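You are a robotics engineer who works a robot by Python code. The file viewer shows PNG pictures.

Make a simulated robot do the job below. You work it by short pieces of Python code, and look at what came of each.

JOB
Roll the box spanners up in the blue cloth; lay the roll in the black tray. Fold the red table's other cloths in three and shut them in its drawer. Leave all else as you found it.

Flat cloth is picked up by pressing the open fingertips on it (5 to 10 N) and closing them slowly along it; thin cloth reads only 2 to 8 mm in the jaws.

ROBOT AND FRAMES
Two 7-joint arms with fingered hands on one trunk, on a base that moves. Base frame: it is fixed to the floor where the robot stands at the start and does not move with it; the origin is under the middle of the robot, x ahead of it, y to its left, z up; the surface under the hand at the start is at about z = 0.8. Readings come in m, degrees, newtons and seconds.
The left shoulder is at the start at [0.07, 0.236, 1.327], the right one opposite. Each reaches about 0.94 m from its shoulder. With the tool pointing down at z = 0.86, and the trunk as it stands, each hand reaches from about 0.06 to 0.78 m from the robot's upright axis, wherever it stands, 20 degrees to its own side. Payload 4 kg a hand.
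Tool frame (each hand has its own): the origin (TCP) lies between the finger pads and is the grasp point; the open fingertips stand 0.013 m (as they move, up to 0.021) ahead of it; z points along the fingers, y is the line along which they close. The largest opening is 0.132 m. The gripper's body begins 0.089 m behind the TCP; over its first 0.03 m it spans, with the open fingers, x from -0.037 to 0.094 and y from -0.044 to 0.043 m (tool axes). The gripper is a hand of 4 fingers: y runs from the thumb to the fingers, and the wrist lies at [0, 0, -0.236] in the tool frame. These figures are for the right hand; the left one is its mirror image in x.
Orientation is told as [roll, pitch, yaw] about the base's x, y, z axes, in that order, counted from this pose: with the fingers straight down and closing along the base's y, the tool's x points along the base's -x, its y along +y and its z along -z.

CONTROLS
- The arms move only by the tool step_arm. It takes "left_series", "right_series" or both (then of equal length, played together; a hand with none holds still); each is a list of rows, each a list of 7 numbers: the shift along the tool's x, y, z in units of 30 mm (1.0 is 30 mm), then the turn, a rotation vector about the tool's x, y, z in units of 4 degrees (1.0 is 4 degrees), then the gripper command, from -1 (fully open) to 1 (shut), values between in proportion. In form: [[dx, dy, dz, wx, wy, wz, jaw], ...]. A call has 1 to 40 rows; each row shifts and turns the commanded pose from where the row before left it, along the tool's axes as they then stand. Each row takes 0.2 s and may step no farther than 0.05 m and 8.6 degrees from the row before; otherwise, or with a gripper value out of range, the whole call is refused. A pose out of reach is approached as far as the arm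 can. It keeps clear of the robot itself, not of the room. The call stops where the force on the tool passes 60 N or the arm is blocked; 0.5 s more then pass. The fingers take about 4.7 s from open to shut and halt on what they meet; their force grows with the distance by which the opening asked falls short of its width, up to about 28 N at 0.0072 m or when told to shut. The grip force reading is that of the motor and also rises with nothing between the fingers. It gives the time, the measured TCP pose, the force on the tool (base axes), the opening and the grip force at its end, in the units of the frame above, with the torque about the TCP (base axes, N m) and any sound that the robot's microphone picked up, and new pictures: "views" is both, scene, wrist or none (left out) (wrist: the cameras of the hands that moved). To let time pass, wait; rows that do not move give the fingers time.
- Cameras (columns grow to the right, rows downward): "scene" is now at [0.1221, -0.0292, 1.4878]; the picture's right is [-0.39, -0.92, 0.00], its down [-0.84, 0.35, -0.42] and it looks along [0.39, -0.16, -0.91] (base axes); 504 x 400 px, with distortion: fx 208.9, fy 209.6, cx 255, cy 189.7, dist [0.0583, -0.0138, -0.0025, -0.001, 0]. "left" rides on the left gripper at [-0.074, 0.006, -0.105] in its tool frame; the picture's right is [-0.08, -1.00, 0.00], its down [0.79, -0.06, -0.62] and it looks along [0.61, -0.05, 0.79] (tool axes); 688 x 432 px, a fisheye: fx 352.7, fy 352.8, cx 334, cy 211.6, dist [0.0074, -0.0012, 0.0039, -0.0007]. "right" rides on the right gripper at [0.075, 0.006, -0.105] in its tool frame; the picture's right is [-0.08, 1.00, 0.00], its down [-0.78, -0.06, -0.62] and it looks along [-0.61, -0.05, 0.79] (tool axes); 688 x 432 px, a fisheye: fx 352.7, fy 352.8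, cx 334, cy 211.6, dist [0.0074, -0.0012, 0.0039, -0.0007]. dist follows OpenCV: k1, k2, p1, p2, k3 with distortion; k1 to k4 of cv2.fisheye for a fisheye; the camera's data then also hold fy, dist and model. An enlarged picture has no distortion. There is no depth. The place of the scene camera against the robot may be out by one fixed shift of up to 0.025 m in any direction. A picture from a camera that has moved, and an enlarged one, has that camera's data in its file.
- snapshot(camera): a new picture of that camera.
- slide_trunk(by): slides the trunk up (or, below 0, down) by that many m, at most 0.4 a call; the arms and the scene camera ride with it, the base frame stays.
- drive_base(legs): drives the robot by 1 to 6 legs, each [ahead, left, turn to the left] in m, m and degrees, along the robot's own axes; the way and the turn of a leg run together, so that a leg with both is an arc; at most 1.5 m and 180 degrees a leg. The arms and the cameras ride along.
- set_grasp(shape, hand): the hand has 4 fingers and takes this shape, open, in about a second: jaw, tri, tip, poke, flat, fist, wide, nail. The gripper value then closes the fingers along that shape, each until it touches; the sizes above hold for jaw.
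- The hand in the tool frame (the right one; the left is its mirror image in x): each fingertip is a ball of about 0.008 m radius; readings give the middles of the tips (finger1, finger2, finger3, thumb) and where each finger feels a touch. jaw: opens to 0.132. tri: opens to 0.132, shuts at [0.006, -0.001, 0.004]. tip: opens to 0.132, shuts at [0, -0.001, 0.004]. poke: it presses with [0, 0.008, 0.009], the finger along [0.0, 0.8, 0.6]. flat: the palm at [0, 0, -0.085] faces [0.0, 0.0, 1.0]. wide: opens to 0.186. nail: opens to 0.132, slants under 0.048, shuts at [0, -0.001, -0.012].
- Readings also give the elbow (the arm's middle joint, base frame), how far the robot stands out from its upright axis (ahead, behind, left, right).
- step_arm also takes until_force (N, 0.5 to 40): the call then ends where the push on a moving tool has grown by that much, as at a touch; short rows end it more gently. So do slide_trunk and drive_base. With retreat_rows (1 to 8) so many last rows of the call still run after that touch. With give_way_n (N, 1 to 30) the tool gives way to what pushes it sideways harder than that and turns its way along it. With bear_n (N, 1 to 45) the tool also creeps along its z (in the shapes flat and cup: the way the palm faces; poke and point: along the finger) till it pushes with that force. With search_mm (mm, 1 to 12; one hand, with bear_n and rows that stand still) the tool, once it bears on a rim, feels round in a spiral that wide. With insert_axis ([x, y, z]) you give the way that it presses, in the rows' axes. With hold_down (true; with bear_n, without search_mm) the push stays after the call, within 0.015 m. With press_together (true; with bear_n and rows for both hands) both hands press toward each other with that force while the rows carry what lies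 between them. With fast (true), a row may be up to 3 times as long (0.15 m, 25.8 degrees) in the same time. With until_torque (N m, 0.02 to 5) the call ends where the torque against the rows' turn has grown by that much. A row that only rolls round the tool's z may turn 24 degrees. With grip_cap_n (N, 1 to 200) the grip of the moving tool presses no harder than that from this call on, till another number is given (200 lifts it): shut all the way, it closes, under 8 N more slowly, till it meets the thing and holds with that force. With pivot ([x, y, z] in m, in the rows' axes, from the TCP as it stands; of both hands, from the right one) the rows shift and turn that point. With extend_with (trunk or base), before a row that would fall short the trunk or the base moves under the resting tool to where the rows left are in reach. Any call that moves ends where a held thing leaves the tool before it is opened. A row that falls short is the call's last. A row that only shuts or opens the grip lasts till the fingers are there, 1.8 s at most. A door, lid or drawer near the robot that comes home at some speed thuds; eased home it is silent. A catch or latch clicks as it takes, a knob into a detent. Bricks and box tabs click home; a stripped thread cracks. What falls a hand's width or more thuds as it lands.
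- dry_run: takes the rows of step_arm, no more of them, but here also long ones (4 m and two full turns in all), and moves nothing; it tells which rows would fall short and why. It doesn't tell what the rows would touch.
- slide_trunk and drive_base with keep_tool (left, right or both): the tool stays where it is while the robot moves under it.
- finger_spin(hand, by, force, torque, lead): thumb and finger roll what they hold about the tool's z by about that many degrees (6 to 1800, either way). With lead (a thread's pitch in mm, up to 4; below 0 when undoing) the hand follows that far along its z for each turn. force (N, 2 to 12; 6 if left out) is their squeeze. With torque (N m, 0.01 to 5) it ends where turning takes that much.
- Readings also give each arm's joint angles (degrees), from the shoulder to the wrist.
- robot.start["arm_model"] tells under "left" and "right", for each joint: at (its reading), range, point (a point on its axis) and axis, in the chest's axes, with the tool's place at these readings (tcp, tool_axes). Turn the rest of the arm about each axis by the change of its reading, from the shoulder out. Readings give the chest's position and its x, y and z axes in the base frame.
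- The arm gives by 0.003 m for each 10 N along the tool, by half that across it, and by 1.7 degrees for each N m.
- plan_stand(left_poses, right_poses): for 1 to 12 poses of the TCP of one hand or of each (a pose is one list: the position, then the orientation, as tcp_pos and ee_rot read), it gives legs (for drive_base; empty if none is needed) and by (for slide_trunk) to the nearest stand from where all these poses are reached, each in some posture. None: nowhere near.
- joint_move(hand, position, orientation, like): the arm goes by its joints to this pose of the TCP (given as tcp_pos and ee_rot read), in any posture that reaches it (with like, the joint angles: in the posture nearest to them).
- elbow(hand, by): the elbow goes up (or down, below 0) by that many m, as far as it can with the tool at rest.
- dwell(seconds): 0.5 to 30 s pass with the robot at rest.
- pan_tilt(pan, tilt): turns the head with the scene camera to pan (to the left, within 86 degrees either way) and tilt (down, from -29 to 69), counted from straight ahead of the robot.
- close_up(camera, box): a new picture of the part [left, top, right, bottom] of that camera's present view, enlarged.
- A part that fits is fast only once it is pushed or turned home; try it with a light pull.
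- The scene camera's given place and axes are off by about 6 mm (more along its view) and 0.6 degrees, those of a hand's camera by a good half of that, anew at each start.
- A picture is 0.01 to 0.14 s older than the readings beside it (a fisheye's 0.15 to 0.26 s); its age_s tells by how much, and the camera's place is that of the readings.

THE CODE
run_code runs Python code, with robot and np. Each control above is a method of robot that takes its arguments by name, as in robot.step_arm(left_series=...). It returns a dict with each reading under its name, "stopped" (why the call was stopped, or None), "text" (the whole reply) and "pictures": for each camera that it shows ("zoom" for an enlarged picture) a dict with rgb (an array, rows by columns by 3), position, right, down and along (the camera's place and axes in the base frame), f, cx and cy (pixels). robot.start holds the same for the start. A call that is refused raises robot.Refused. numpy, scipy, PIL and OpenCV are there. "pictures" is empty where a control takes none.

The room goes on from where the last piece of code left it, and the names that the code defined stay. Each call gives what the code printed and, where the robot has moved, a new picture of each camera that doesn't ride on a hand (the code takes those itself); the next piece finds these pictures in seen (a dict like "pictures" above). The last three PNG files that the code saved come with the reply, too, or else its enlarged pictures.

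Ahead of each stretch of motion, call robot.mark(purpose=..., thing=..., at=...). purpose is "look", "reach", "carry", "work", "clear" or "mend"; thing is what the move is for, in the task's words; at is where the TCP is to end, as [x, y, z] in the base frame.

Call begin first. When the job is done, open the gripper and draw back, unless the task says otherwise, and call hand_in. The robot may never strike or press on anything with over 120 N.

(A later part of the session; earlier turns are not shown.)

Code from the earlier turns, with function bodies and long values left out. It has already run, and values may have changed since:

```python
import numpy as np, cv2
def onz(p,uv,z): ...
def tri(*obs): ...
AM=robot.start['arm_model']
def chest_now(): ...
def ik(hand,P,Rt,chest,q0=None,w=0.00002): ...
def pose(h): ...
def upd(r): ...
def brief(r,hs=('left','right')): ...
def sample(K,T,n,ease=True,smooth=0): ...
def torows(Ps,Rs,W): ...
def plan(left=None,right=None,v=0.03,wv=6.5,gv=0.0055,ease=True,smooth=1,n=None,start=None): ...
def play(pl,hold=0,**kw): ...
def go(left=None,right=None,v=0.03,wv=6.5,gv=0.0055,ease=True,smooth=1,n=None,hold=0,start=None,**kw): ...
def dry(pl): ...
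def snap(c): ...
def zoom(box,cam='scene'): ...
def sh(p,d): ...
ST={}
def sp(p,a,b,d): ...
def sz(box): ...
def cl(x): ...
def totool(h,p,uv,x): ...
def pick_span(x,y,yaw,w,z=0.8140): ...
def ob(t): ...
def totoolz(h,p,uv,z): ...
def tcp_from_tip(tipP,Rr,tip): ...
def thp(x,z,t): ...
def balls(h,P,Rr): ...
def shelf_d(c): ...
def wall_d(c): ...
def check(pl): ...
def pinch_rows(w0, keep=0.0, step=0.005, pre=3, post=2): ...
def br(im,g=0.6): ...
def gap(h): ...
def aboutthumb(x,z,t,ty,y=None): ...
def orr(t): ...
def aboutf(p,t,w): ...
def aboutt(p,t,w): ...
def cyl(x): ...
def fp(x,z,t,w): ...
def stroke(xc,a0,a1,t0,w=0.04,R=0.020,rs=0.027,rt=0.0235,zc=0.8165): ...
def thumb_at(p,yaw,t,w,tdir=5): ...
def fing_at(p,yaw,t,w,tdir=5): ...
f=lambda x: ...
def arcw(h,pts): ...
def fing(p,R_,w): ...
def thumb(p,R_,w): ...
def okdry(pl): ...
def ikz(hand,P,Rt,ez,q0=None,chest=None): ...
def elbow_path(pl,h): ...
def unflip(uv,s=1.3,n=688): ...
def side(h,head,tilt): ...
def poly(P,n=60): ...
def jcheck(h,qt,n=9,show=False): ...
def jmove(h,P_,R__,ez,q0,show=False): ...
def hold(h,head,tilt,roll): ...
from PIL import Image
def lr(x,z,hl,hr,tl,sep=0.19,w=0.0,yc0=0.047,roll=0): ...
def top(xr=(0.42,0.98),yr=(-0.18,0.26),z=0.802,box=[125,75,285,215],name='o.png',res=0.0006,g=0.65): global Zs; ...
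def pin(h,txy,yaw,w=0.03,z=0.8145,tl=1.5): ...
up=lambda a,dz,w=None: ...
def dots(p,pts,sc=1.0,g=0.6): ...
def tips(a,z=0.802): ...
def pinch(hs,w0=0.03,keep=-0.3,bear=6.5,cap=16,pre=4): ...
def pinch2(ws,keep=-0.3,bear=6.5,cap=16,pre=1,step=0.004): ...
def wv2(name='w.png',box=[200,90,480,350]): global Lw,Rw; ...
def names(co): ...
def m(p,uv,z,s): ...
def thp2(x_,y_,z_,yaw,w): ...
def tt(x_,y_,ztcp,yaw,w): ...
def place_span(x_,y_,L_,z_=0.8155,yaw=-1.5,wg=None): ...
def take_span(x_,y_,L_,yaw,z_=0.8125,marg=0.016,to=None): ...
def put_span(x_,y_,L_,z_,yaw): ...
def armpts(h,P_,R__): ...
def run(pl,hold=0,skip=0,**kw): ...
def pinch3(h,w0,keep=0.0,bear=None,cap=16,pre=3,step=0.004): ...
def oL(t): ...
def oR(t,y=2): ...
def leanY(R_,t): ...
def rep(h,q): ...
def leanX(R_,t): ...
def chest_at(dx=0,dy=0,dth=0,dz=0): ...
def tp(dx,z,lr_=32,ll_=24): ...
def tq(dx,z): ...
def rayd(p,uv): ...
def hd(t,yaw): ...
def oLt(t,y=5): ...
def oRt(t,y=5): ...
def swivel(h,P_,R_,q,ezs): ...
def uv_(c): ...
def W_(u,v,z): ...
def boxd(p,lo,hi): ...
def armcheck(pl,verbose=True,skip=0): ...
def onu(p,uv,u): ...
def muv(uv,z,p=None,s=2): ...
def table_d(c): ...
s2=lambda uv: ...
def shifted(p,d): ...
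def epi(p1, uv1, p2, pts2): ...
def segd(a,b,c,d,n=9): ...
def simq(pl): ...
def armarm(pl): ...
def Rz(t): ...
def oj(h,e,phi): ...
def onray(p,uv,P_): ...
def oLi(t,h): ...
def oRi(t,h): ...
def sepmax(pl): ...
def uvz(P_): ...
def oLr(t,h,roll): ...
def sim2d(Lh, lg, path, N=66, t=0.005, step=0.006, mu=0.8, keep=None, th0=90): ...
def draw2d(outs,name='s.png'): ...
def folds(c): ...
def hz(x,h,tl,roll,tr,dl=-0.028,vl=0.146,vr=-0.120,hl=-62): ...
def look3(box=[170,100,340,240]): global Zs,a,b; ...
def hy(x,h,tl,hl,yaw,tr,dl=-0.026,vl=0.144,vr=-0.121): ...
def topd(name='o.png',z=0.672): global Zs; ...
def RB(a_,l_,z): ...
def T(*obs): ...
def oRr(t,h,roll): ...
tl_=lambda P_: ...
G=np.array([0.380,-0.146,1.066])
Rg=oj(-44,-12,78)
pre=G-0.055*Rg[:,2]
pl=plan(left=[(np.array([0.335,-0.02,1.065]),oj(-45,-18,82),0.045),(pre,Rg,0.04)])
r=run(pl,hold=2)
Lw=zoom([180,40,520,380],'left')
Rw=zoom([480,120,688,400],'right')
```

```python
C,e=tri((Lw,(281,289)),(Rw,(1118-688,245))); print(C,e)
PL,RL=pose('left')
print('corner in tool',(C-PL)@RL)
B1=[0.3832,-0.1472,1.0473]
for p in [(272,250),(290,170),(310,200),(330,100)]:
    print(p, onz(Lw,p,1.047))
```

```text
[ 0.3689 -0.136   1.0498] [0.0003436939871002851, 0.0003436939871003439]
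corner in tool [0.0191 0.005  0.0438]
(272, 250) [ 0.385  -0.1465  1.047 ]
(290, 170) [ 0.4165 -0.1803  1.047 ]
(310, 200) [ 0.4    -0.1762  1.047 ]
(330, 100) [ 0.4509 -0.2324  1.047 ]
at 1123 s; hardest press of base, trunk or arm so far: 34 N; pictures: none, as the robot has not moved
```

```python
G=PL+RL@np.array([0.001,0.005,0.056])
pl=plan(left=[(G,RL,0.034)],v=0.02)
print(armarm(pl)[0])
r=run(pl,hold=0)
pl=plan(left=[(G,RL,0.0)])
r=run(pl,hold=4,grip_cap_n=18); brief(r); print(gap('left'))
Lw=zoom([180,40,520,380],'left'); Rw=zoom([480,120,688,400],'right')
Image.fromarray(np.hstack([br(Lw['rgb']),br(Rw['rgb'])])).save('w.png')
```

```text
0.037
rows 5 clear: shelf 0.442 wall 0.327 hands 0.037
left arm clear: shelf 0.510 wall 0.424 table 0.300 hand-table 0.247 q [  90.   17. -109.  103.    6.  -35. -164.] elb [0.1282, 0.3489, 1.2196]
rows 9 clear: shelf 0.442 wall 0.327 hands 0.037
left arm clear: shelf 0.510 wall 0.424 table 0.303 hand-table 0.247 q [  94.   16. -114.  103.    9.  -35. -160.] elb [0.1307, 0.3414, 1.2417]
t 1128.9 stopped: None
left p [0.3829, -0.1439, 1.0643] rot [-45.4, -73.2, 2.5] F [-1.2, -2.6, -1.4] w 0.0 gf 18.1 elb [0.129, 0.3421, 1.242] q [94.1, 16.1, -113.8, 103.1, 9.5, -35.9, -161.1]
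right p [0.4045, -0.1253, 1.2295] rot [-90.2, 28.0, 97.7] F [1.0, -0.3, -2.4] w 0.0 gf 18.2 elb [-0.0119, -0.1571, 0.9219] q [21.3, -8.5, -9.2, 134.0, 21.5, -63.7, 128.0]
  | left_mean force: [-1.18, -2.64, -1.39]
  | right_mean force: [1.01, -0.32, -2.2]
  | left joints allow a turn about the tool's z of: [40.0, -280.0]
  | hardest press of base, trunk or arm so far: 34 N
  | stops so far: 2
0.0157
at 1129 s; hardest press of base, trunk or arm so far: 34 N; pictures: scene, w.png
```

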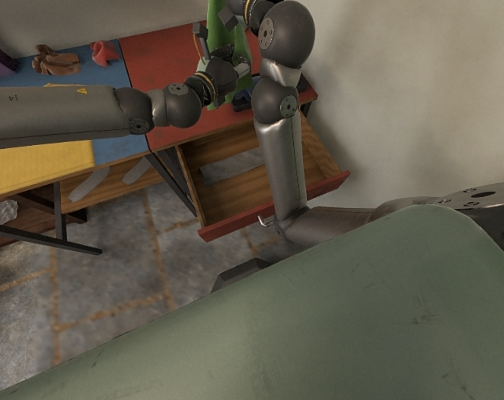

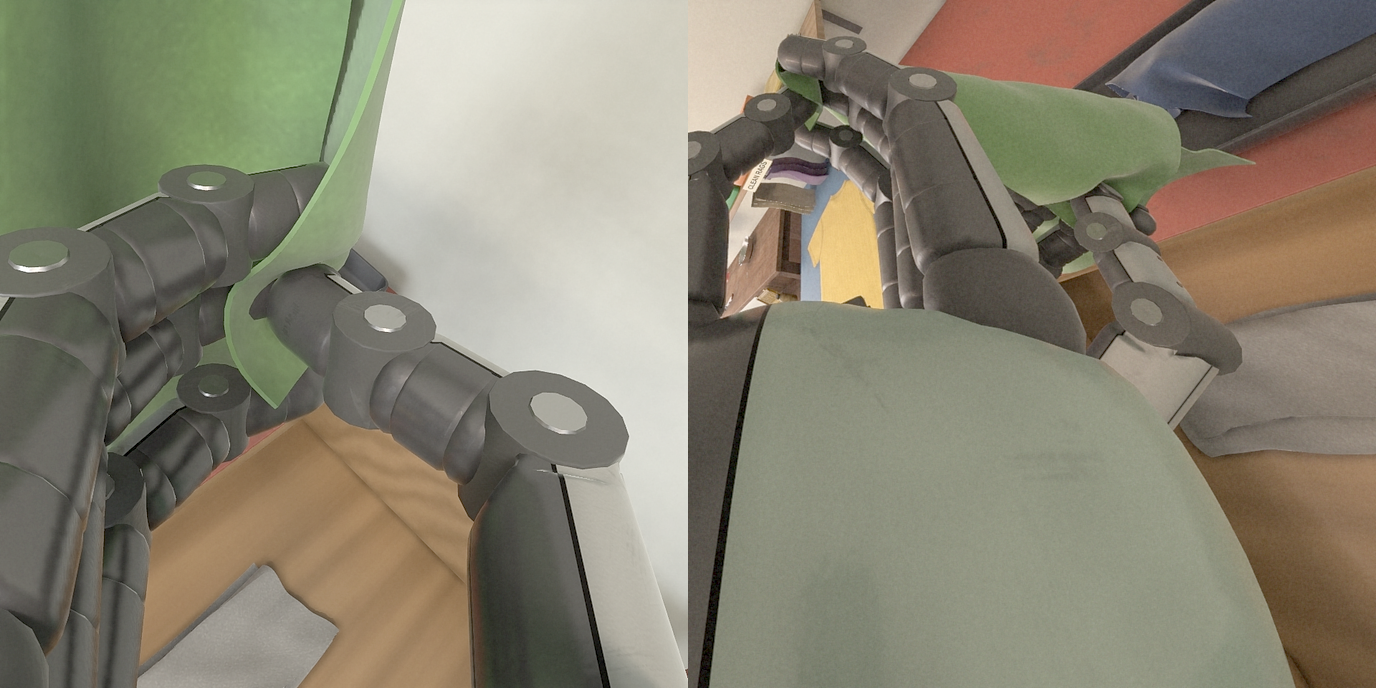

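```python
PL,RL=pose('left'); PR,RR=pose('right')
Lp=[(np.array([0.378,-0.085,1.10]),oLr(76,-42,-62),0.0),(np.array([0.39,-0.075,1.215]),oLr(72,-30,-35),0.0)]
Rp=[(np.array([0.41,-0.165,1.215]),oRr(80,8,68),0.0),(np.array([0.415,-0.185,1.175]),oRr(62,8,72),0.0)]
pl=plan(left=Lp,right=Rp)
print(check(pl),armarm(pl),sepmax(pl),okdry(pl))
print(np.round(np.linalg.norm(np.array(pl['left'][0])-np.array(pl['right'][0]),axis=1),3))
# later holder pose
for hh in (-10,5,15):
    Ph=np.array([0.43,-0.17,1.25]); Rh=oLr(75,hh,-25)
    print(hh, ik('left',Ph,Rh,chest_now(),np.array(ST['left_joint angles'])))
```

```text
rows 10 clear: shelf 0.429 wall 0.187 hands 0.038
(np.float64(0.4287533664649261), np.float64(0.18670717043939306), np.float64(0.03803394834707136)) (0.038, {'left': (array([103.,  21., -86., 109., -44., -41., -87.]), np.float64(0.0)), 'right': (array([ 34.,   3.,  -3., 127.,  22., -99., 143.]), np.float64(0.0))}) 0.16764116439586074 True
[0.168 0.158 0.147 0.14  0.133 0.121 0.109 0.104 0.106 0.113 0.12 ]
-10 (array([  71.1107,  -12.063 ,  -61.5238,   86.0923,   10.6095,  -81.8203,
       -158.9431]), np.float64(4.131444937823126e-06), np.float64(0.0043066820197431655), array([0.1255, 0.1728, 1.1362]))
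5 (array([  81.4353,  -17.9015,  -72.6867,   74.2527,   20.1748,  -92.9173,
       -151.7348]), np.float64(4.379932688726502e-06), np.float64(0.003454679546301112), array([0.1273, 0.1371, 1.1916]))
15 (array([  85.0174,  -22.    ,  -72.0301,   66.7797,    1.7755,  -98.4316,
       -131.1996]), np.float64(0.0032166354928656513), np.float64(1.0927897896458676), array([0.1209, 0.1139, 1.2128]))
at 1130 s; hardest press of base, trunk or arm so far: 34 N; pictures: scene
```

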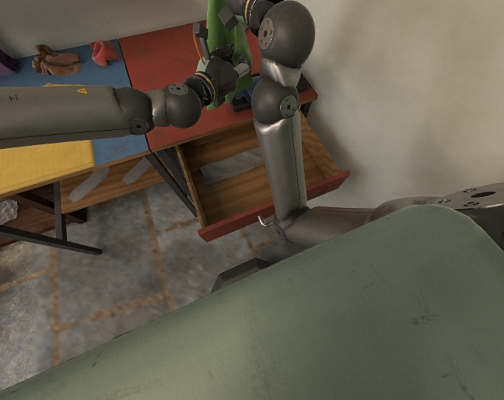

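```python
robot.mark(purpose='mend',thing='green cloth',at=[0.39,-0.075,1.215])
pl=plan(left=Lp,right=Rp,v=0.022,wv=5)
r=run(pl,hold=2); brief(r); print(gap('left'),gap('right'))
look3([150,0,340,150])
```

```text
rows 12 clear: shelf 0.429 wall 0.187 hands 0.038
left arm clear: shelf 0.509 wall 0.425 table 0.301 hand-table 0.247 q [103.  21. -86. 109. -44. -41. -87.] elb [0.1119, 0.3689, 1.3082]
right arm clear: shelf 0.577 wall 0.183 table 0.121 hand-table 0.364 q [  34.    3.   -3.  127.   22. -100.  143.] elb [0.0637, -0.2236, 0.9616]
t 1132.7 stopped: None
left p [0.3907, -0.0755, 1.2148] rot [-68.3, -33.4, 47.8] F [-1.9, -2.3, -2.0] w 0.0 gf 17.8 elb [0.111, 0.3681, 1.307] q [102.7, 21.2, -85.0, 109.5, -45.3, -41.3, -86.5]
right p [0.415, -0.185, 1.1754] rot [-60.7, 15.9, 106.8] F [0.0, 0.3, 0.0] w 0.0 gf 18.4 elb [0.0638, -0.23, 0.9629] q [34.5, 4.2, -4.0, 127.3, 24.5, -100.2, 142.1]
  | left_mean force: [-1.93, -2.32, -1.94]
  | right_mean force: [0.1, 0.36, 0.02]
  | left joints allow a turn about the tool's z of: [130.0, -270.0]
  | right joints allow a turn about the tool's z of: [40.0, -170.0]
  | hardest press of base, trunk or arm so far: 34 N
  | stops so far: 2
0.0151 0.0154
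at 1133 s; hardest press of base, trunk or arm so far: 34 N; pictures: scene, w.png, z.png
```

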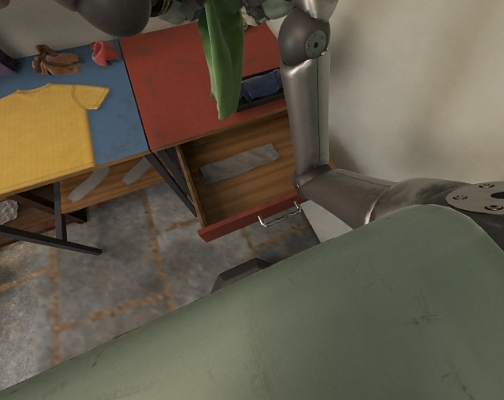

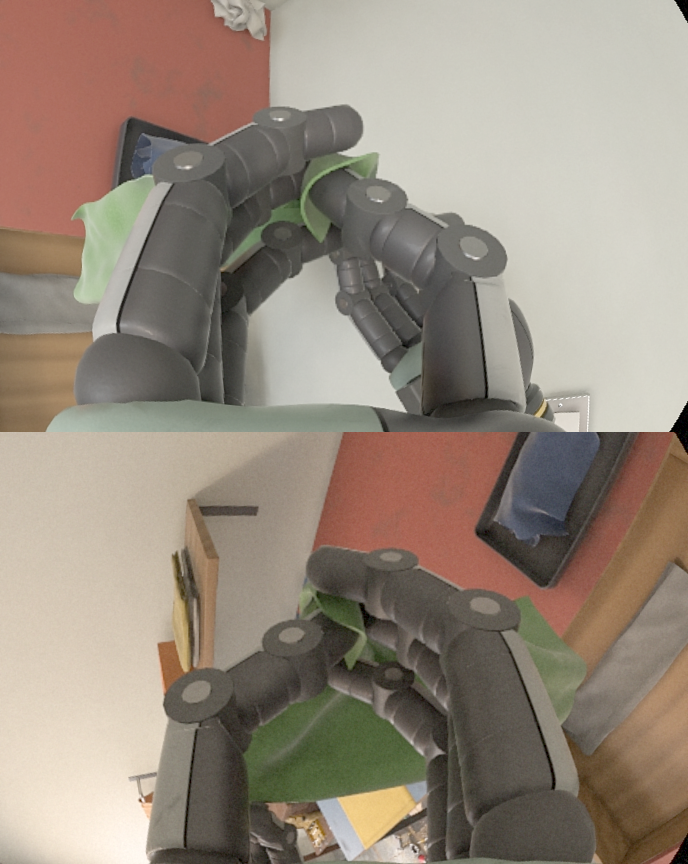

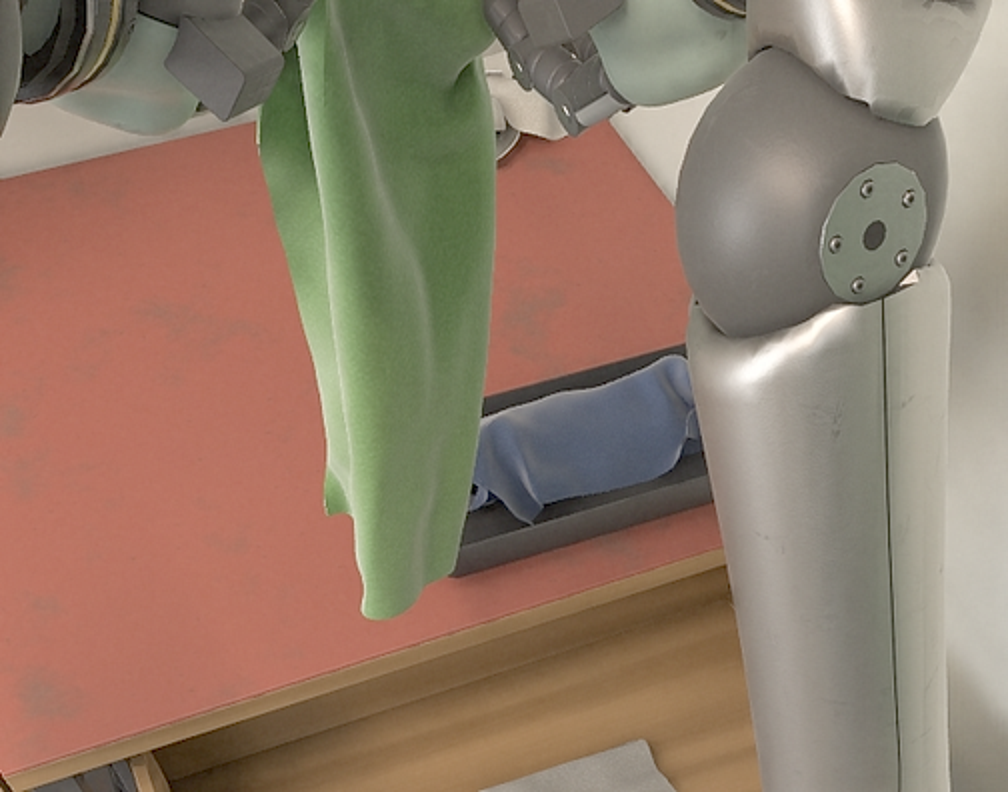

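```python
PL,RL=pose('left'); PR,RR=pose('right')
Lp=[(PL,RL,0.0),(PL+np.array([0.01,0.0,0.012]),oLr(73,-25,-30),0.0),(np.array([0.43,-0.075,1.25]),oLr(75,-12,-22),0.0)]
Rp=[(PR+np.array([-0.002,0.003,0]),RR,0.034),(PR+np.array([-0.055,-0.015,0.01]),oRr(66,8,62),0.04),(np.array([0.32,-0.18,1.08]),oRr(95,8,10),0.045)]
pl=plan(left=Lp,right=Rp,v=0.025,wv=6)
print(check(pl),armarm(pl),okdry(pl)); print(elbow_path(pl,'right')[-1],elbow_path(pl,'left')[-1]); print(armcheck(pl))
```

```text
rows 21 clear: shelf 0.414 wall 0.184 hands 0.060
right hand would fall short: row 15, 16, 17, 18, 19, 20, 21 (row 15: joint 4, 5 at its end (1 is at the shoulder); short by 0.01 m and 5.0 degrees; another posture of the arm reaches the last pose; with extend_with the robot looks for a place from which the rows are in reach)
left fingertips at the last pose, as now bent (base frame): [[0.438, -0.055, 1.259], [0.434, -0.071, 1.237], [0.424, -0.096
(np.float64(0.4141071133139373), np.float64(0.1842720512073903), np.float64(0.060233162241567426)) (0.06, {'left': (array([103.,   7., -79.,  95., -67., -55., -57.]), np.float64(0.0)), 'right': (array([  49.,   61., -100.,  139.,   83.,  -34.,  118.]), np.float64(0.0072))}) False
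[ 0.0116 -0.5021  1.0985] [0.1332 0.2848 1.3126]
left arm clear: shelf 0.534 wall 0.369 table 0.463 hand-table 0.397 q [103.   7. -79.  95. -67. -56. -57.] elb [0.1332, 0.2848, 1.3129]
right arm clear: shelf 0.577 wall -0.055 table 0.120 hand-table 0.242 q [ 47.  61. -98. 139.  82. -34. 118.] elb [0.0082, -0.5028, 1.0956]
-0.05464270182996313
at 1136 s; hardest press of base, trunk or arm so far: 34 N; pictures: scene
```

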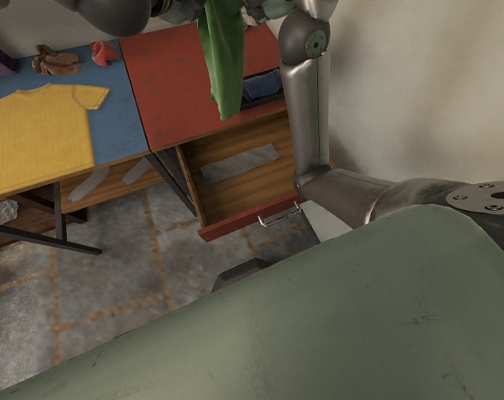

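```python
Lp=[(PL,RL,0.0),(PL+np.array([0.025,0.0,0.015]),oLr(73,-25,-30),0.0),(np.array([0.50,-0.075,1.265]),oLr(75,-12,-22),0.0)]
Rp=[(PR+np.array([-0.002,0.003,0]),RR,0.034),(PR+np.array([-0.035,-0.015,0.008]),oRr(68,8,62),0.04),(np.array([0.395,-0.15,1.105]),oRr(88,2,12),0.045)]
pl=plan(left=Lp,right=Rp,v=0.025,wv=6)
print(check(pl),armarm(pl),okdry(pl)); print(np.round(elbow_path(pl,'right'),2)); print(armcheck(pl))
```

```text
rows 19 clear: shelf 0.356 wall 0.183 hands 0.061
(np.float64(0.356197895910201), np.float64(0.18266388877044445), np.float64(0.06115237496599369)) (0.061, {'left': (array([103.,   6., -82.,  81., -50., -49., -74.]), np.float64(0.0)), 'right': (array([ 19.,  34., -42., 131.,  53., -50., 104.]), np.float64(0.0001))}) True
[[ 0.07 -0.23  0.96]
 [ 0.07 -0.23  0.96]
 [ 0.06 -0.23  0.96]
 [ 0.04 -0.21  0.94]
 [-0.01 -0.26  0.92]
 [-0.03 -0.31  0.92]
 [-0.06 -0.33  0.91]]
left arm clear: shelf 0.474 wall 0.382 table 0.463 hand-table 0.397 q [103.   6. -82.  81. -50. -49. -74.] elb [0.1339, 0.2776, 1.3134]
right arm clear: shelf 0.577 wall 0.085 table 0.118 hand-table 0.280 q [ 15.  29. -36. 131.  48. -49. 101.] elb [-0.0383, -0.3697, 0.9356]
0.08509921863818978
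at 1137 s; hardest press of base, trunk or arm so far: 34 N; pictures: scene
```

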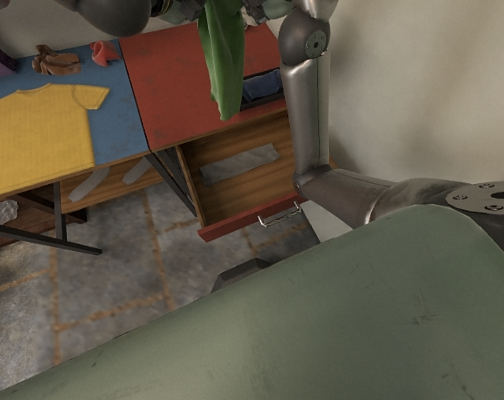

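```python
robot.mark(purpose='mend',thing='green cloth',at=[0.395,-0.15,1.105])
r=run(pl,hold=2); brief(r)
r=robot.dwell(seconds=1.5); upd(r); print(gap('left'))
look3([150,0,340,150])
```

```text
rows 19 clear: shelf 0.356 wall 0.183 hands 0.061
left arm clear: shelf 0.474 wall 0.382 table 0.463 hand-table 0.397 q [103.   6. -82.  81. -50. -49. -74.] elb [0.1339, 0.2776, 1.3134]
right arm clear: shelf 0.577 wall 0.085 table 0.118 hand-table 0.280 q [ 15.  29. -36. 131.  48. -49. 101.] elb [-0.0383, -0.3697, 0.9356]
t 1141.8 stopped: None
left p [0.5001, -0.0742, 1.2655] rot [-73.7, -21.5, 71.7] F [-2.9, -2.4, -1.5] w 0.0 gf 18.4 elb [0.1319, 0.2802, 1.3149] q [103.3, 6.2, -81.3, 82.2, -51.2, -48.6, -73.9]
right p [0.3945, -0.1502, 1.1051] rot [-81.2, 77.9, 100.5] F [1.2, -0.3, -1.4] w 0.0439 gf 0.1 elb [0.021, -0.432, 1.012] q [33.1, 43.7, -60.7, 130.6, 66.3, -53.4, 108.1]
  | left_mean force: [-2.88, -2.31, -1.47]
  | right_mean force: [1.22, -0.26, -1.42]
  | left joints allow a turn about the tool's z of: [150.0, -260.0]
  | right joints allow a turn about the tool's z of: [90.0, -290.0]
  | hardest press of base, trunk or arm so far: 34 N
  | stops so far: 2
0.0151
at 1144 s; hardest press of base, trunk or arm so far: 34 N; pictures: scene, w.png, z.png
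```

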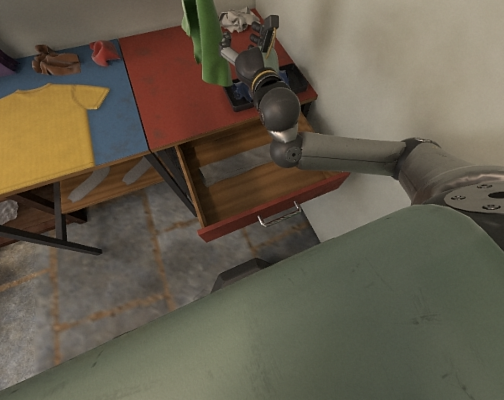

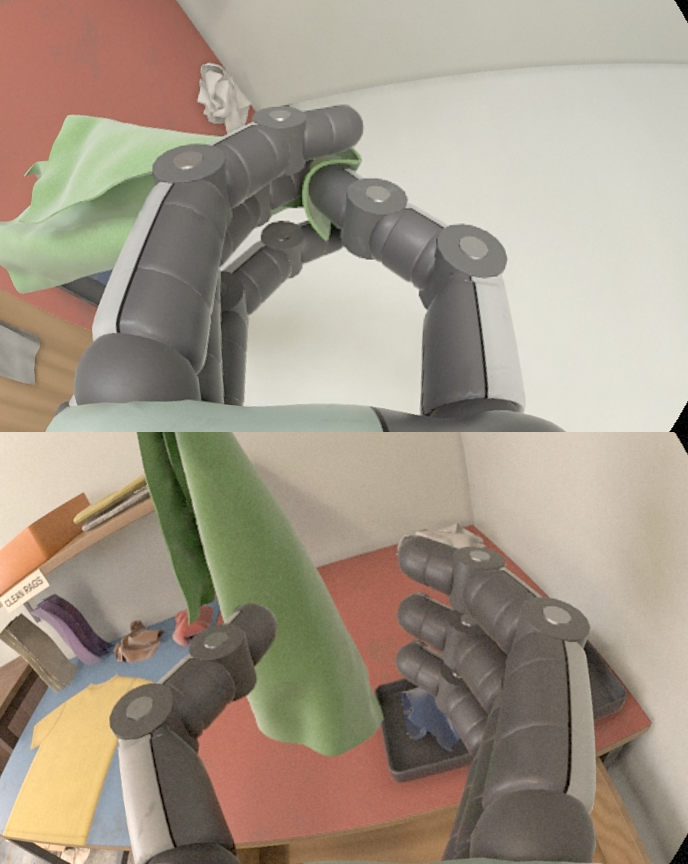

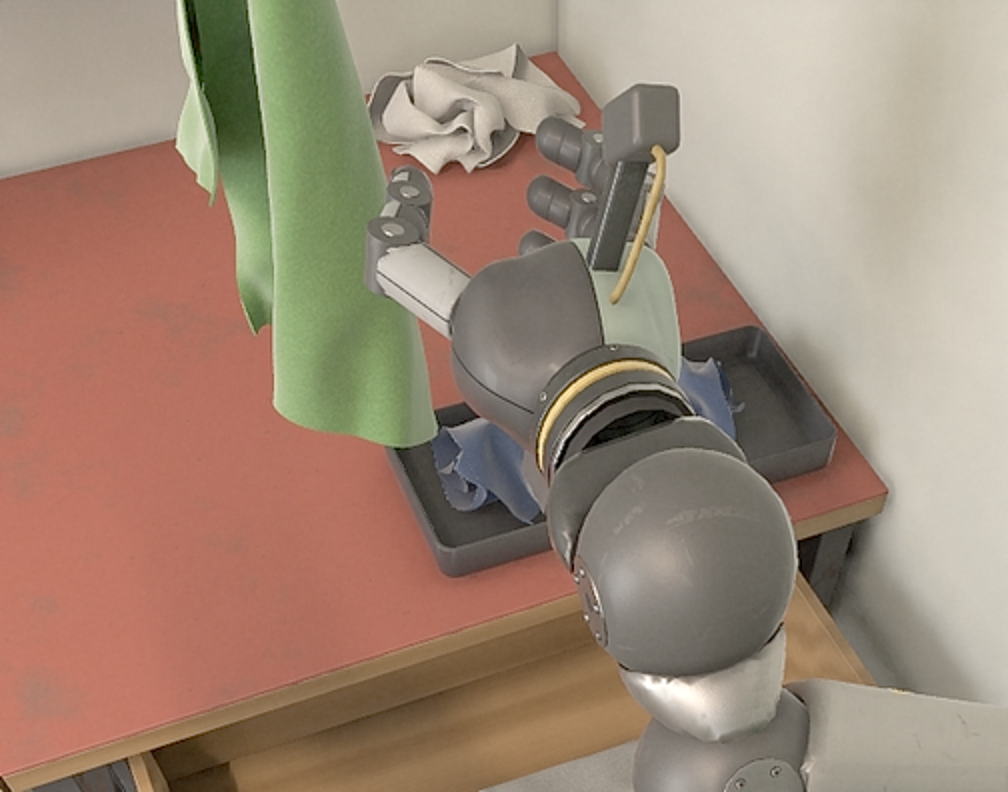

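```python
PL,RL=pose('left'); PR,RR=pose('right')
Lp=[(np.array([0.505,-0.085,1.27]),oLr(78,-25,78),0.0)]
pl=plan(left=Lp,v=0.025,wv=5.5)
pl2=plan(left=Lp,right=[(PR,RR,0.045)],v=0.025,wv=5.5)
print(check(pl),armarm(pl2),okdry(pl)); print(armcheck(pl))
q=armarm(pl2)[1]['left'][0]
for t_,h_,ro in [(50,-40,180),(50,-40,200),(40,-30,190),(30,-30,195)]:
    print(t_,h_,ro,ik('left',W_(-0.15,0.13,0.95),oLr(t_,h_,ro),chest_now(),q))
```

```text
rows 20 clear: shelf 0.350 wall 0.361 hands 0.116
(np.float64(0.3500416545750855), np.float64(0.3612429115658606), np.float64(0.11611664294086549)) (0.116, {'left': (array([ 76.,   6., -50.,  85., -35., -50., -25.]), np.float64(0.0)), 'right': (array([ 33.,  44., -61., 130.,  65., -54., 110.]), np.float64(0.0))}) True
left arm clear: shelf 0.454 wall 0.383 table 0.373 hand-table 0.397 q [ 76.   5. -50.  85. -35. -51. -25.] elb [0.1366, 0.2822, 1.1647]
0.3725099513572132
50 -40 180 (array([ 35.3933,  16.6313, -38.9027, 117.6377, -72.6678, -54.6813,
        86.4547]), np.float64(2.411089797554867e-05), np.float64(0.011524298990924563), array([0.0037, 0.3413, 0.9686]))
50 -40 200 (array([ 32.2623,  13.2356, -34.4521, 117.2716, -75.9768, -56.7294,
       104.0212]), np.float64(2.9477166192023653e-05), np.float64(0.014145173351401587), array([-0.0059,  0.322 ,  0.9548]))
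40 -30 190 (array([ 11.904 , -10.2874, -31.1021, 118.6837,   0.4374, -94.165 ,
         5.697 ]), np.float64(6.2254383737844464e-06), np.float64(0.0018431881996145794), array([-0.1004,  0.1721,  0.9043]))
30 -30 195 (array([  19.2369,  -11.9791,  -32.1869,  112.9466,    4.4135, -105.4497,
          9.8289]), np.float64(6.134843877638033e-06), np.float64(0.0014430581476733166), array([-0.0599,  0.1655,  0.9215]))
at 1146 s; hardest press of base, trunk or arm so far: 34 N; pictures: scene
```

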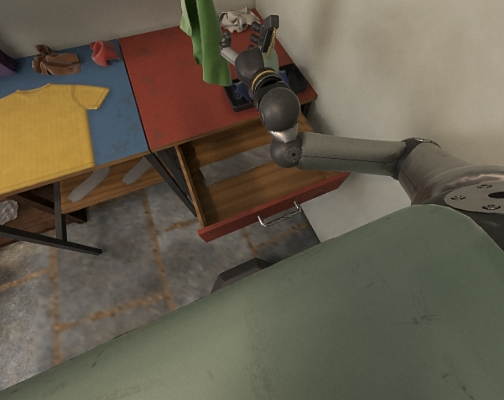

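```python
robot.mark(purpose='work',thing='green cloth',at=[0.505,-0.085,1.27])
r=run(pl,hold=2); brief(r)
r=robot.dwell(seconds=1.0); upd(r); print(gap('left'))
look3([150,0,340,150])
```

```text
rows 20 clear: shelf 0.350 wall 0.361 hands 0.116
left arm clear: shelf 0.454 wall 0.383 table 0.373 hand-table 0.397 q [ 76.   5. -50.  85. -35. -51. -25.] elb [0.1366, 0.2822, 1.1647]
t 1151.0 stopped: None
left p [0.5041, -0.085, 1.2703] rot [-43.0, 73.4, 110.8] F [-2.2, -2.5, -1.7] w 0.0 gf 17.9 elb [0.1359, 0.2848, 1.1671] q [76.2, 5.8, -50.5, 85.6, -35.8, -51.0, -23.1]
right p [0.3945, -0.1503, 1.105] rot [-81.2, 77.9, 100.5] F [1.3, -0.2, -1.6] w 0.0439 gf 0.2 elb [0.0209, -0.432, 1.0129] q [33.0, 43.7, -60.7, 130.6, 66.3, -53.4, 108.2]
  | left_mean force: [-2.14, -2.53, -1.57]
  | right_mean force: [1.26, -0.26, -1.63]
  | left joints allow a turn about the tool's z of: [240.0, -110.0]
  | hardest press of base, trunk or arm so far: 34 N
  | stops so far: 2
0.0153
at 1153 s; hardest press of base, trunk or arm so far: 34 N; pictures: scene, w.png, z.png
```

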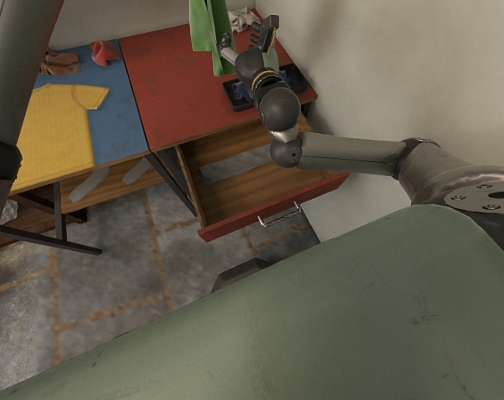

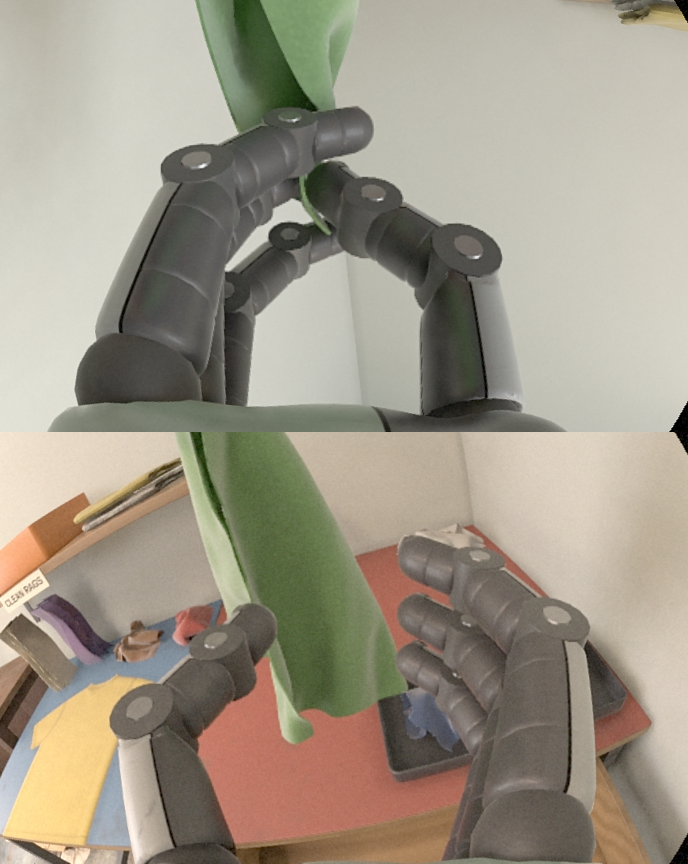

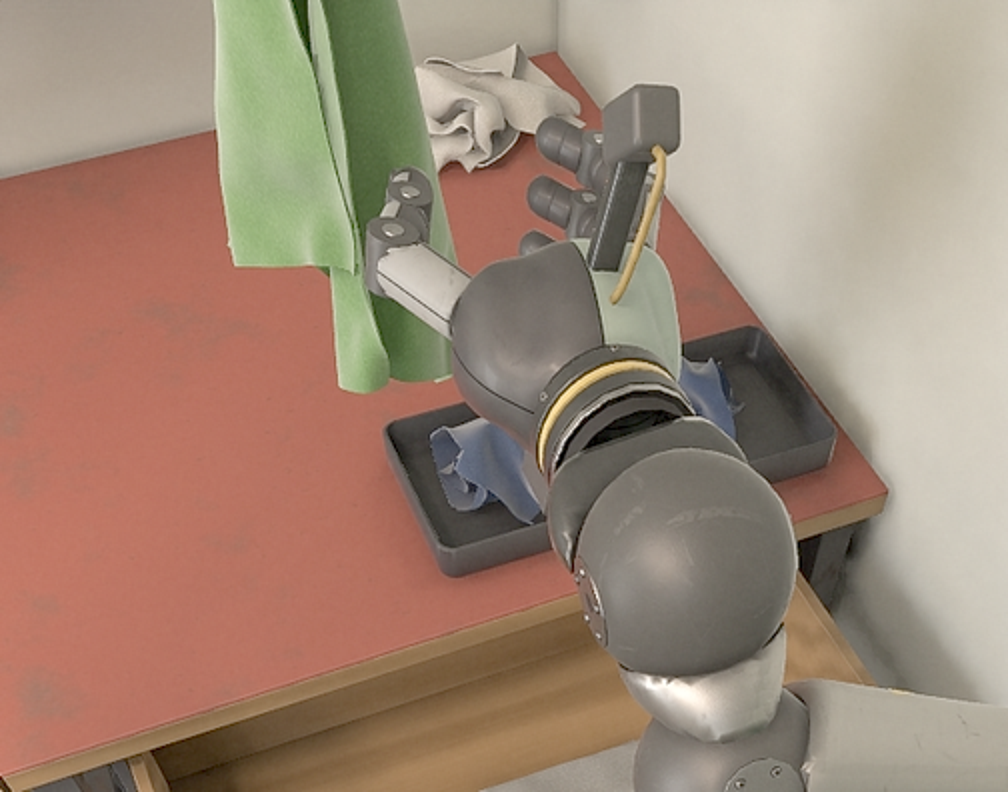

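```python
Rw=zoom([150,0,370,240],'right'); Lw=zoom([150,0,420,130],'left'); Z2=zoom([185,0,245,85],'scene')
Image.fromarray(np.hstack([br(Lw['rgb']),br(Rw['rgb'])])).save('w.png'); Image.fromarray(br(Z2['rgb'])).resize((1008,792)).save('z2.png')
```

```text
at 1154 s; hardest press of base, trunk or arm so far: 34 N; pictures: w.png, z2.png
```

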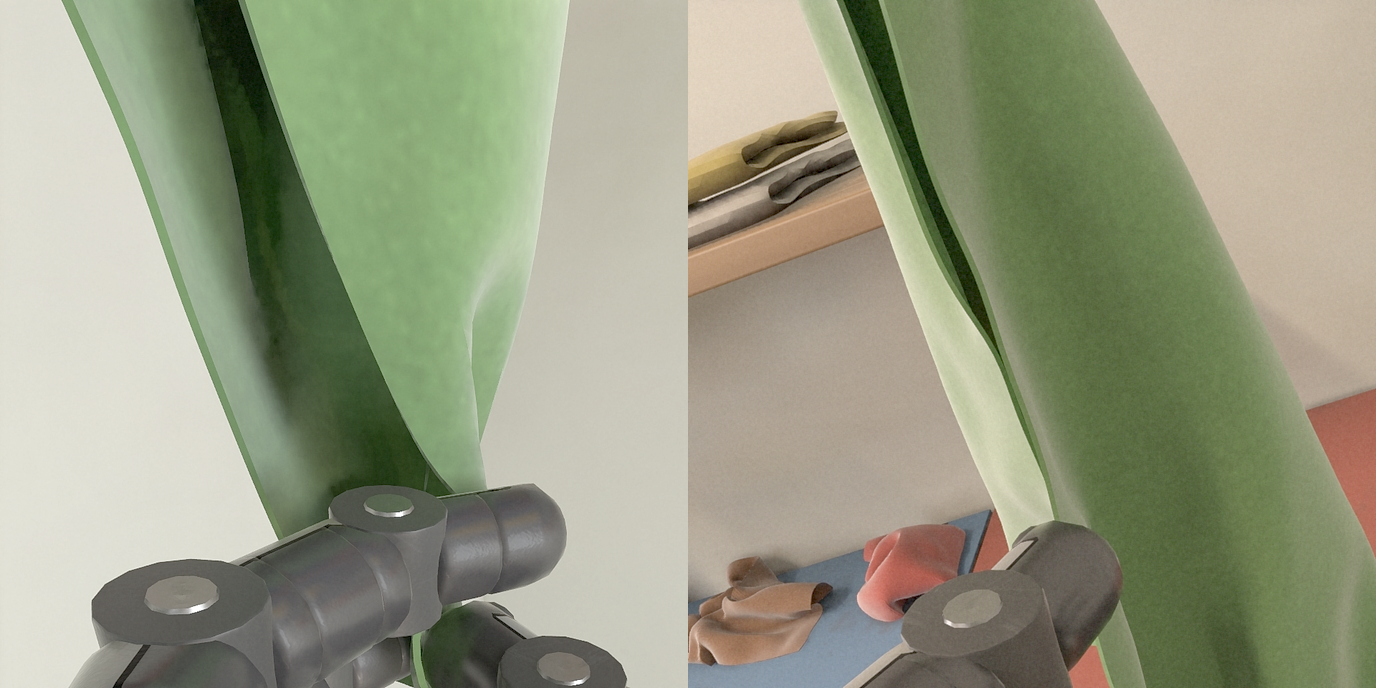

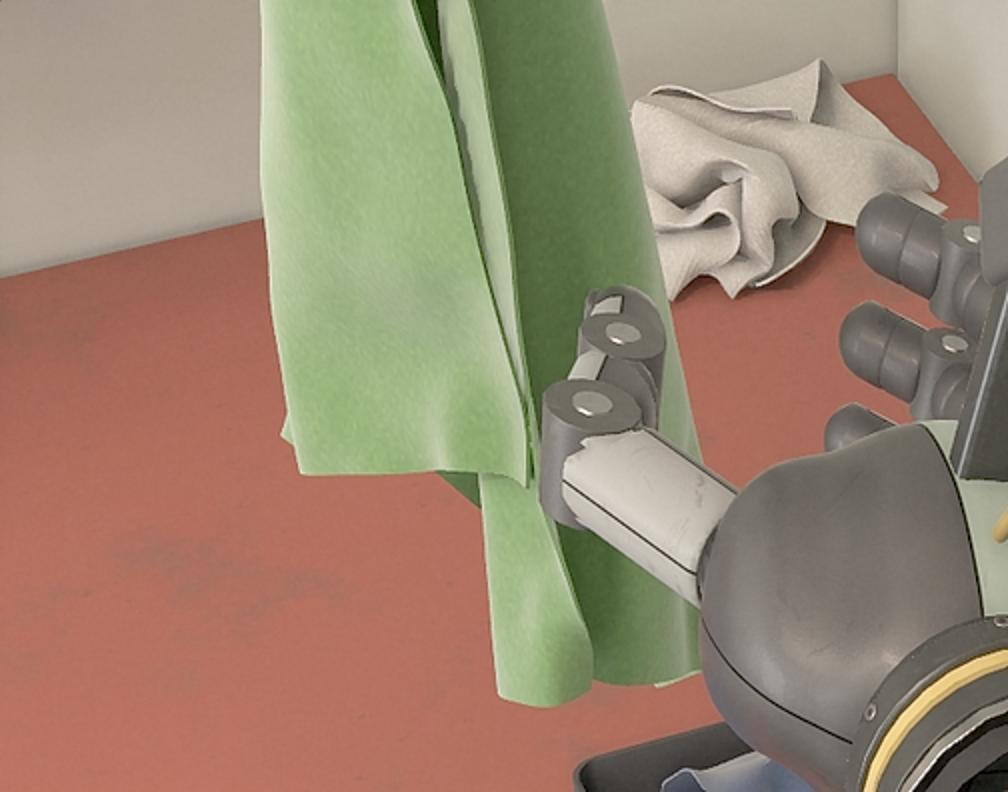

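```python
e1R=[np.array(a_)*(1-t)+np.array(b_)*t for a_,b_ in [((147,0),(212,190)),((212,190),(255,280)),((255,280),(307,350)),((307,350),(364,500)),((364,500),(380,600))] for t in np.linspace(0,1,30)]
for p in [(412,0),(445,90),(480,260),(510,370),(528,487)]:
    print('e1',p,epi(Z2,(p[0]/2,p[1]/2),Rw,e1R))
fR=[np.array(a_)*(1-t)+np.array(b_)*t for a_,b_ in [((190,0),(240,170)),((240,170),(290,280)),((290,280),(318,370)),((318,370),(375,520)),((375,520),(440,680))] for t in np.linspace(0,1,30)]
for p in [(470,0),(500,200),(520,350),(550,520)]:
    print('fold',p,epi(Z2,(p[0]/2,p[1]/2),Rw,fR))
R2=zoom([260,180,460,340],'right'); Image.fromarray(br(R2['rgb'])).save('r.png')
```

```text
e1 (412, 0) ([0.4856, -0.0881, 1.1209], 0.0, array([311., 361.]))
e1 (445, 90) ([0.4745, -0.0911, 1.1071], 0.0, array([337., 428.]))
e1 (480, 260) ([0.4584, -0.0908, 1.0776], 0.0, array([374., 560.]))
e1 (510, 370) ([0.4483, -0.0913, 1.0639], 0.0067, array([380., 600.]))
e1 (528, 487) ([0.4457, -0.0894, 1.0501], 0.0194, array([380., 600.]))
fold (470, 0) ([0.464, -0.099, 1.1287], 0.0, array([313., 355.]))
fold (500, 200) ([0.4556, -0.0978, 1.0914], 0.0, array([373., 515.]))
fold (520, 350) ([0.4512, -0.0965, 1.0589], 0.0, array([418., 627.]))
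fold (550, 520) ([0.4525, -0.094, 1.0247], 0.0105, array([440., 680.]))
at 1154 s; hardest press of base, trunk or arm so far: 34 N; pictures: r.png
```

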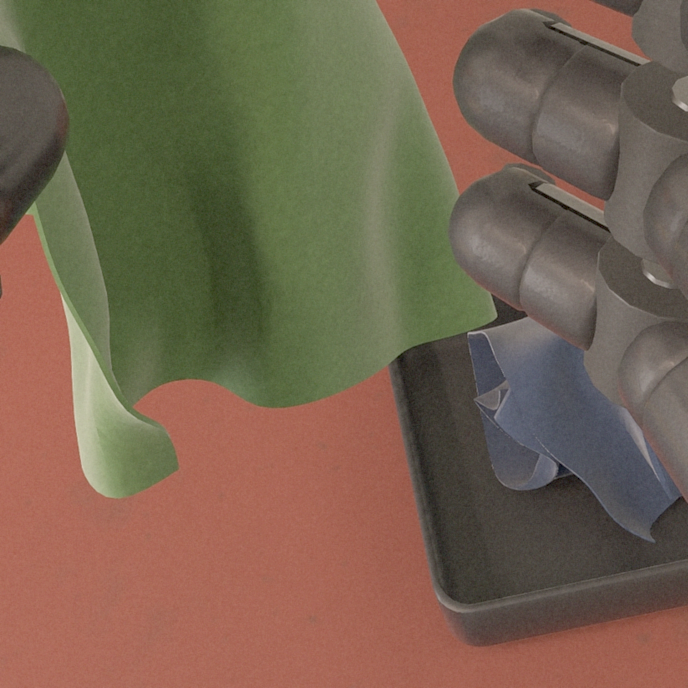

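```python
Z3=zoom([205,50,240,85],'scene'); R3=zoom([265,235,345,325],'right')
Image.fromarray(np.hstack([np.array(Image.fromarray(br(Z3['rgb'])).resize((876,688))),br(R3['rgb'])])).save('w.png')
print(Z3['rgb'].shape)
```

```text
(396, 504, 3)
at 1154 s; hardest press of base, trunk or arm so far: 34 N; pictures: w.png
```

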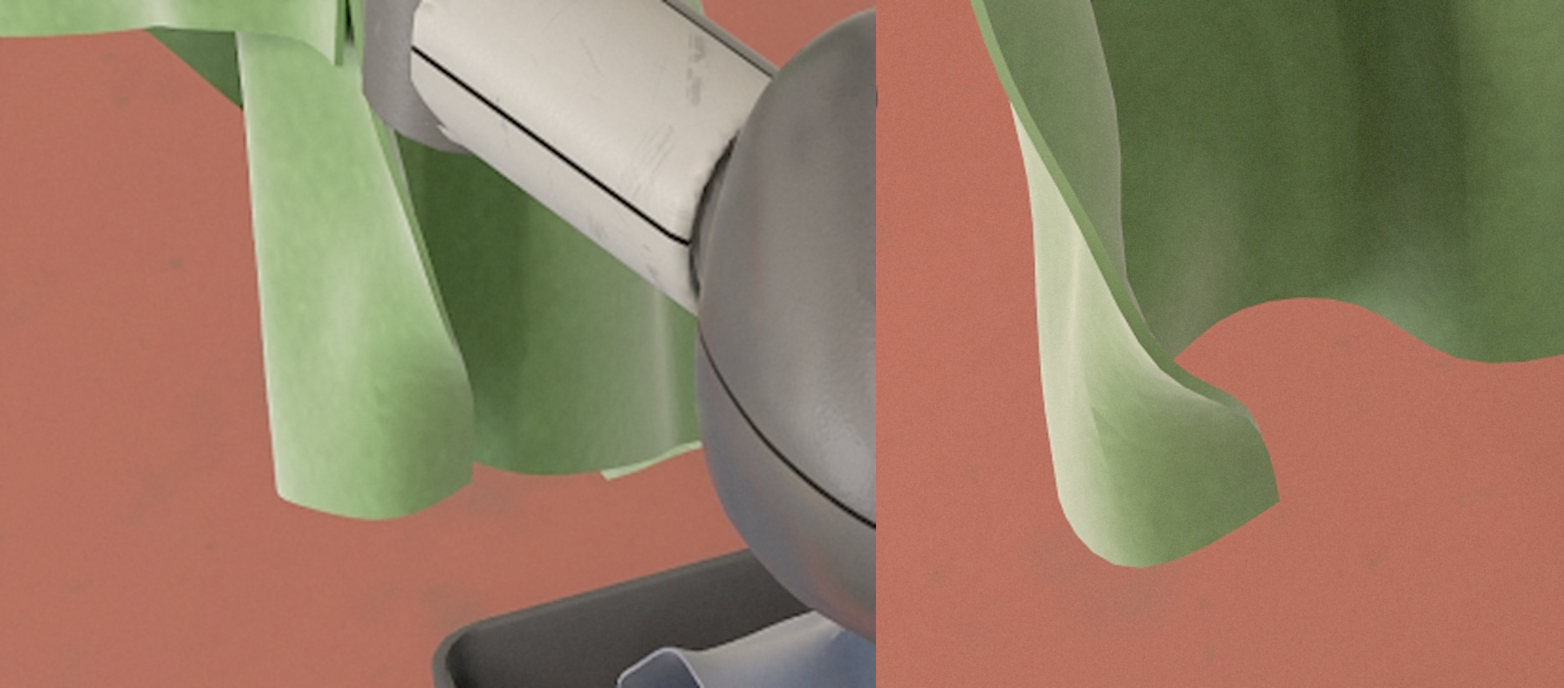

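```python
k=504/876
def poly(pts,n=30): return [np.array(a_,float)*(1-t)+np.array(b_,float)*t for a_,b_ in zip(pts[:-1],pts[1:]) for t in np.linspace(0,1,n)]
print('corner',tri((Z3,(472*k,480*k)),(R3,(403,501))))
bot=poly([(403,501),(340,540),(290,563),(255,567),(215,553),(185,505)])
for p in [(430,508),(380,519),(330,512),(280,497)]:
    print('bottom',p,epi(Z3,(p[0]*k,p[1]*k),R3,bot))
edge=poly([(100,10),(140,100),(250,300),(298,362),(370,408),(403,501)])
for p in [(395,150),(430,270),(462,360),(472,420)]:
    print('edge',p,epi(Z3,(p[0]*k,p[1]*k),R3,edge))
back=poly([(135,412),(185,380),(225,390),(265,407),(330,395),(400,352),(497,318)])
for p in [(480,463),(540,474),(620,466),(690,443)]:
    print('back',p,epi(Z3,(p[0]*k,p[1]*k),R2,back))
```

```text
corner (array([ 0.4426, -0.098 ,  0.9725]), [0.00521703274392363, 0.0052170327439236995])
bottom (430, 508) ([0.4514, -0.0931, 0.9619], 0.0043, array([403., 501.]))
bottom (380, 519) ([0.4602, -0.0879, 0.953], 0.0022, array([403., 501.]))
bottom (330, 512) ([0.4581, -0.0819, 0.9551], 0.0, array([358., 529.]))
bottom (280, 497) ([0.4474, -0.074, 0.967], 0.0, array([242., 563.]))
edge (395, 150) ([0.4363, -0.0964, 1.0207], 0.0, array([246., 293.]))
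edge (430, 270) ([0.4387, -0.0991, 1.0019], 0.0, array([349., 395.]))
edge (462, 360) ([0.4342, -0.1011, 0.9914], 0.0, array([402., 497.]))
edge (472, 420) ([0.4376, -0.1, 0.9827], 0.0027, array([403., 501.]))
back (480, 463) ([0.4973, -0.1109, 0.9289], 0.0, array([295., 401.]))
back (540, 474) ([0.5126, -0.1227, 0.9135], 0.0, array([345., 386.]))
back (620, 466) ([0.546, -0.1421, 0.8869], 0.0, array([414., 347.]))
back (690, 443) ([0.5508, -0.1557, 0.8849], 0.0, array([454., 333.]))
at 1154 s; hardest press of base, trunk or arm so far: 34 N; pictures: none, as the robot has not moved
```

```python
tips=np.array(ST['right_fingertips']); print(tips)
def rayd(p,uv):
    d=np.array(p['along'])+np.array(p['right'])*(uv[0]-p['cx'])/p['f']+np.array(p['down'])*(uv[1]-p['cy'])/p['f']; return d/np.linalg.norm(d)
for tp,uv in zip(tips,[(893,230),(878,338),(858,440),(620,318)]):
    d=rayd(Z2,(uv[0]/2,uv[1]/2)); o=np.array(Z2['position']); w_=tp-o; print(np.round(w_-d*(w_@d),4))
```

```text
(p, d)
[[ 0.0228  0.0298  0.0042]
 [ 0.0002  0.0298  0.0049]
 [-0.0229  0.0296  0.0059]
 [-0.0003 -0.0316  0.0042]]
[-0.4936  0.2486 -1.0308]
[-0.5226  0.2458 -0.9974]
[-0.5506  0.2402 -0.9638]
[-0.5505  0.1102 -1.0015]
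at 1154 s; hardest press of base, trunk or arm so far: 34 N; pictures: none, as the robot has not moved
```

```python
PR,RR=pose('right'); PL,RL=pose('left')
ds=[]
for tp,uv in zip(tips,[(893,232),(878,338),(858,440),(620,318)]):
    tp=PR+RR@tp
    d=rayd(Z2,(uv[0]/2,uv[1]/2)); o=np.array(Z2['position']); w_=tp-o; ds.append(w_-d*(w_@d)); print(np.round(ds[-1],4))
DS=np.mean(ds,0); print(DS)
print('corner',tri((shifted(Z3,DS),(472*k,480*k)),(R3,(403,501))))
for p in [(430,508),(380,519),(330,512),(280,497)]:
    print('bottom',p,epi(shifted(Z3,DS),(p[0]*k,p[1]*k),R3,bot))
for p in [(395,150),(430,270),(462,360),(472,420)]:
    print('edge',p,epi(shifted(Z3,DS),(p[0]*k,p[1]*k),R3,edge))
for p in [(480,463),(540,474),(620,466),(690,443)]:
    print('back',p,epi(shifted(Z3,DS),(p[0]*k,p[1]*k),R2,back))
```

```text
[ 0.0084 -0.004   0.0174]
[ 0.0094 -0.0035  0.0174]
[ 0.0103 -0.0042  0.0179]
[ 0.0071 -0.0065  0.0146]
[ 0.0088 -0.0046  0.0168]
corner (array([ 0.4291, -0.1034,  0.9993]), [0.0011953454761966364, 0.0011953454761967862])
bottom (430, 508) ([0.4189, -0.0949, 1.0053], 0.0, array([270., 565.]))
bottom (380, 519) ([0.4233, -0.0884, 1.0019], 0.0, array([220., 555.]))
bottom (330, 512) ([0.4315, -0.0826, 0.9984], 0.0, array([187., 509.]))
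bottom (280, 497) ([0.4375, -0.0782, 0.9948], 0.0027, array([185., 505.]))
edge (395, 150) ([0.4319, -0.0992, 1.0462], 0.0, array([158., 132.]))
edge (430, 270) ([0.4282, -0.1009, 1.032], 0.0, array([237., 276.]))
edge (462, 360) ([0.4273, -0.1033, 1.0194], 0.0, array([315., 373.]))
edge (472, 420) ([0.4312, -0.1041, 1.0077], 0.0, array([373., 415.]))
back (480, 463) ([0.4621, -0.1089, 0.9783], 0.0, array([235., 394.]))
back (540, 474) ([0.4565, -0.1167, 0.9788], 0.0, array([266., 407.]))
back (620, 466) ([0.4601, -0.1293, 0.9747], 0.0, array([322., 396.]))
back (690, 443) ([0.4781, -0.1437, 0.9626], 0.0, array([388., 359.]))
at 1154 s; hardest press of base, trunk or arm so far: 34 N; pictures: none, as the robot has not moved
```

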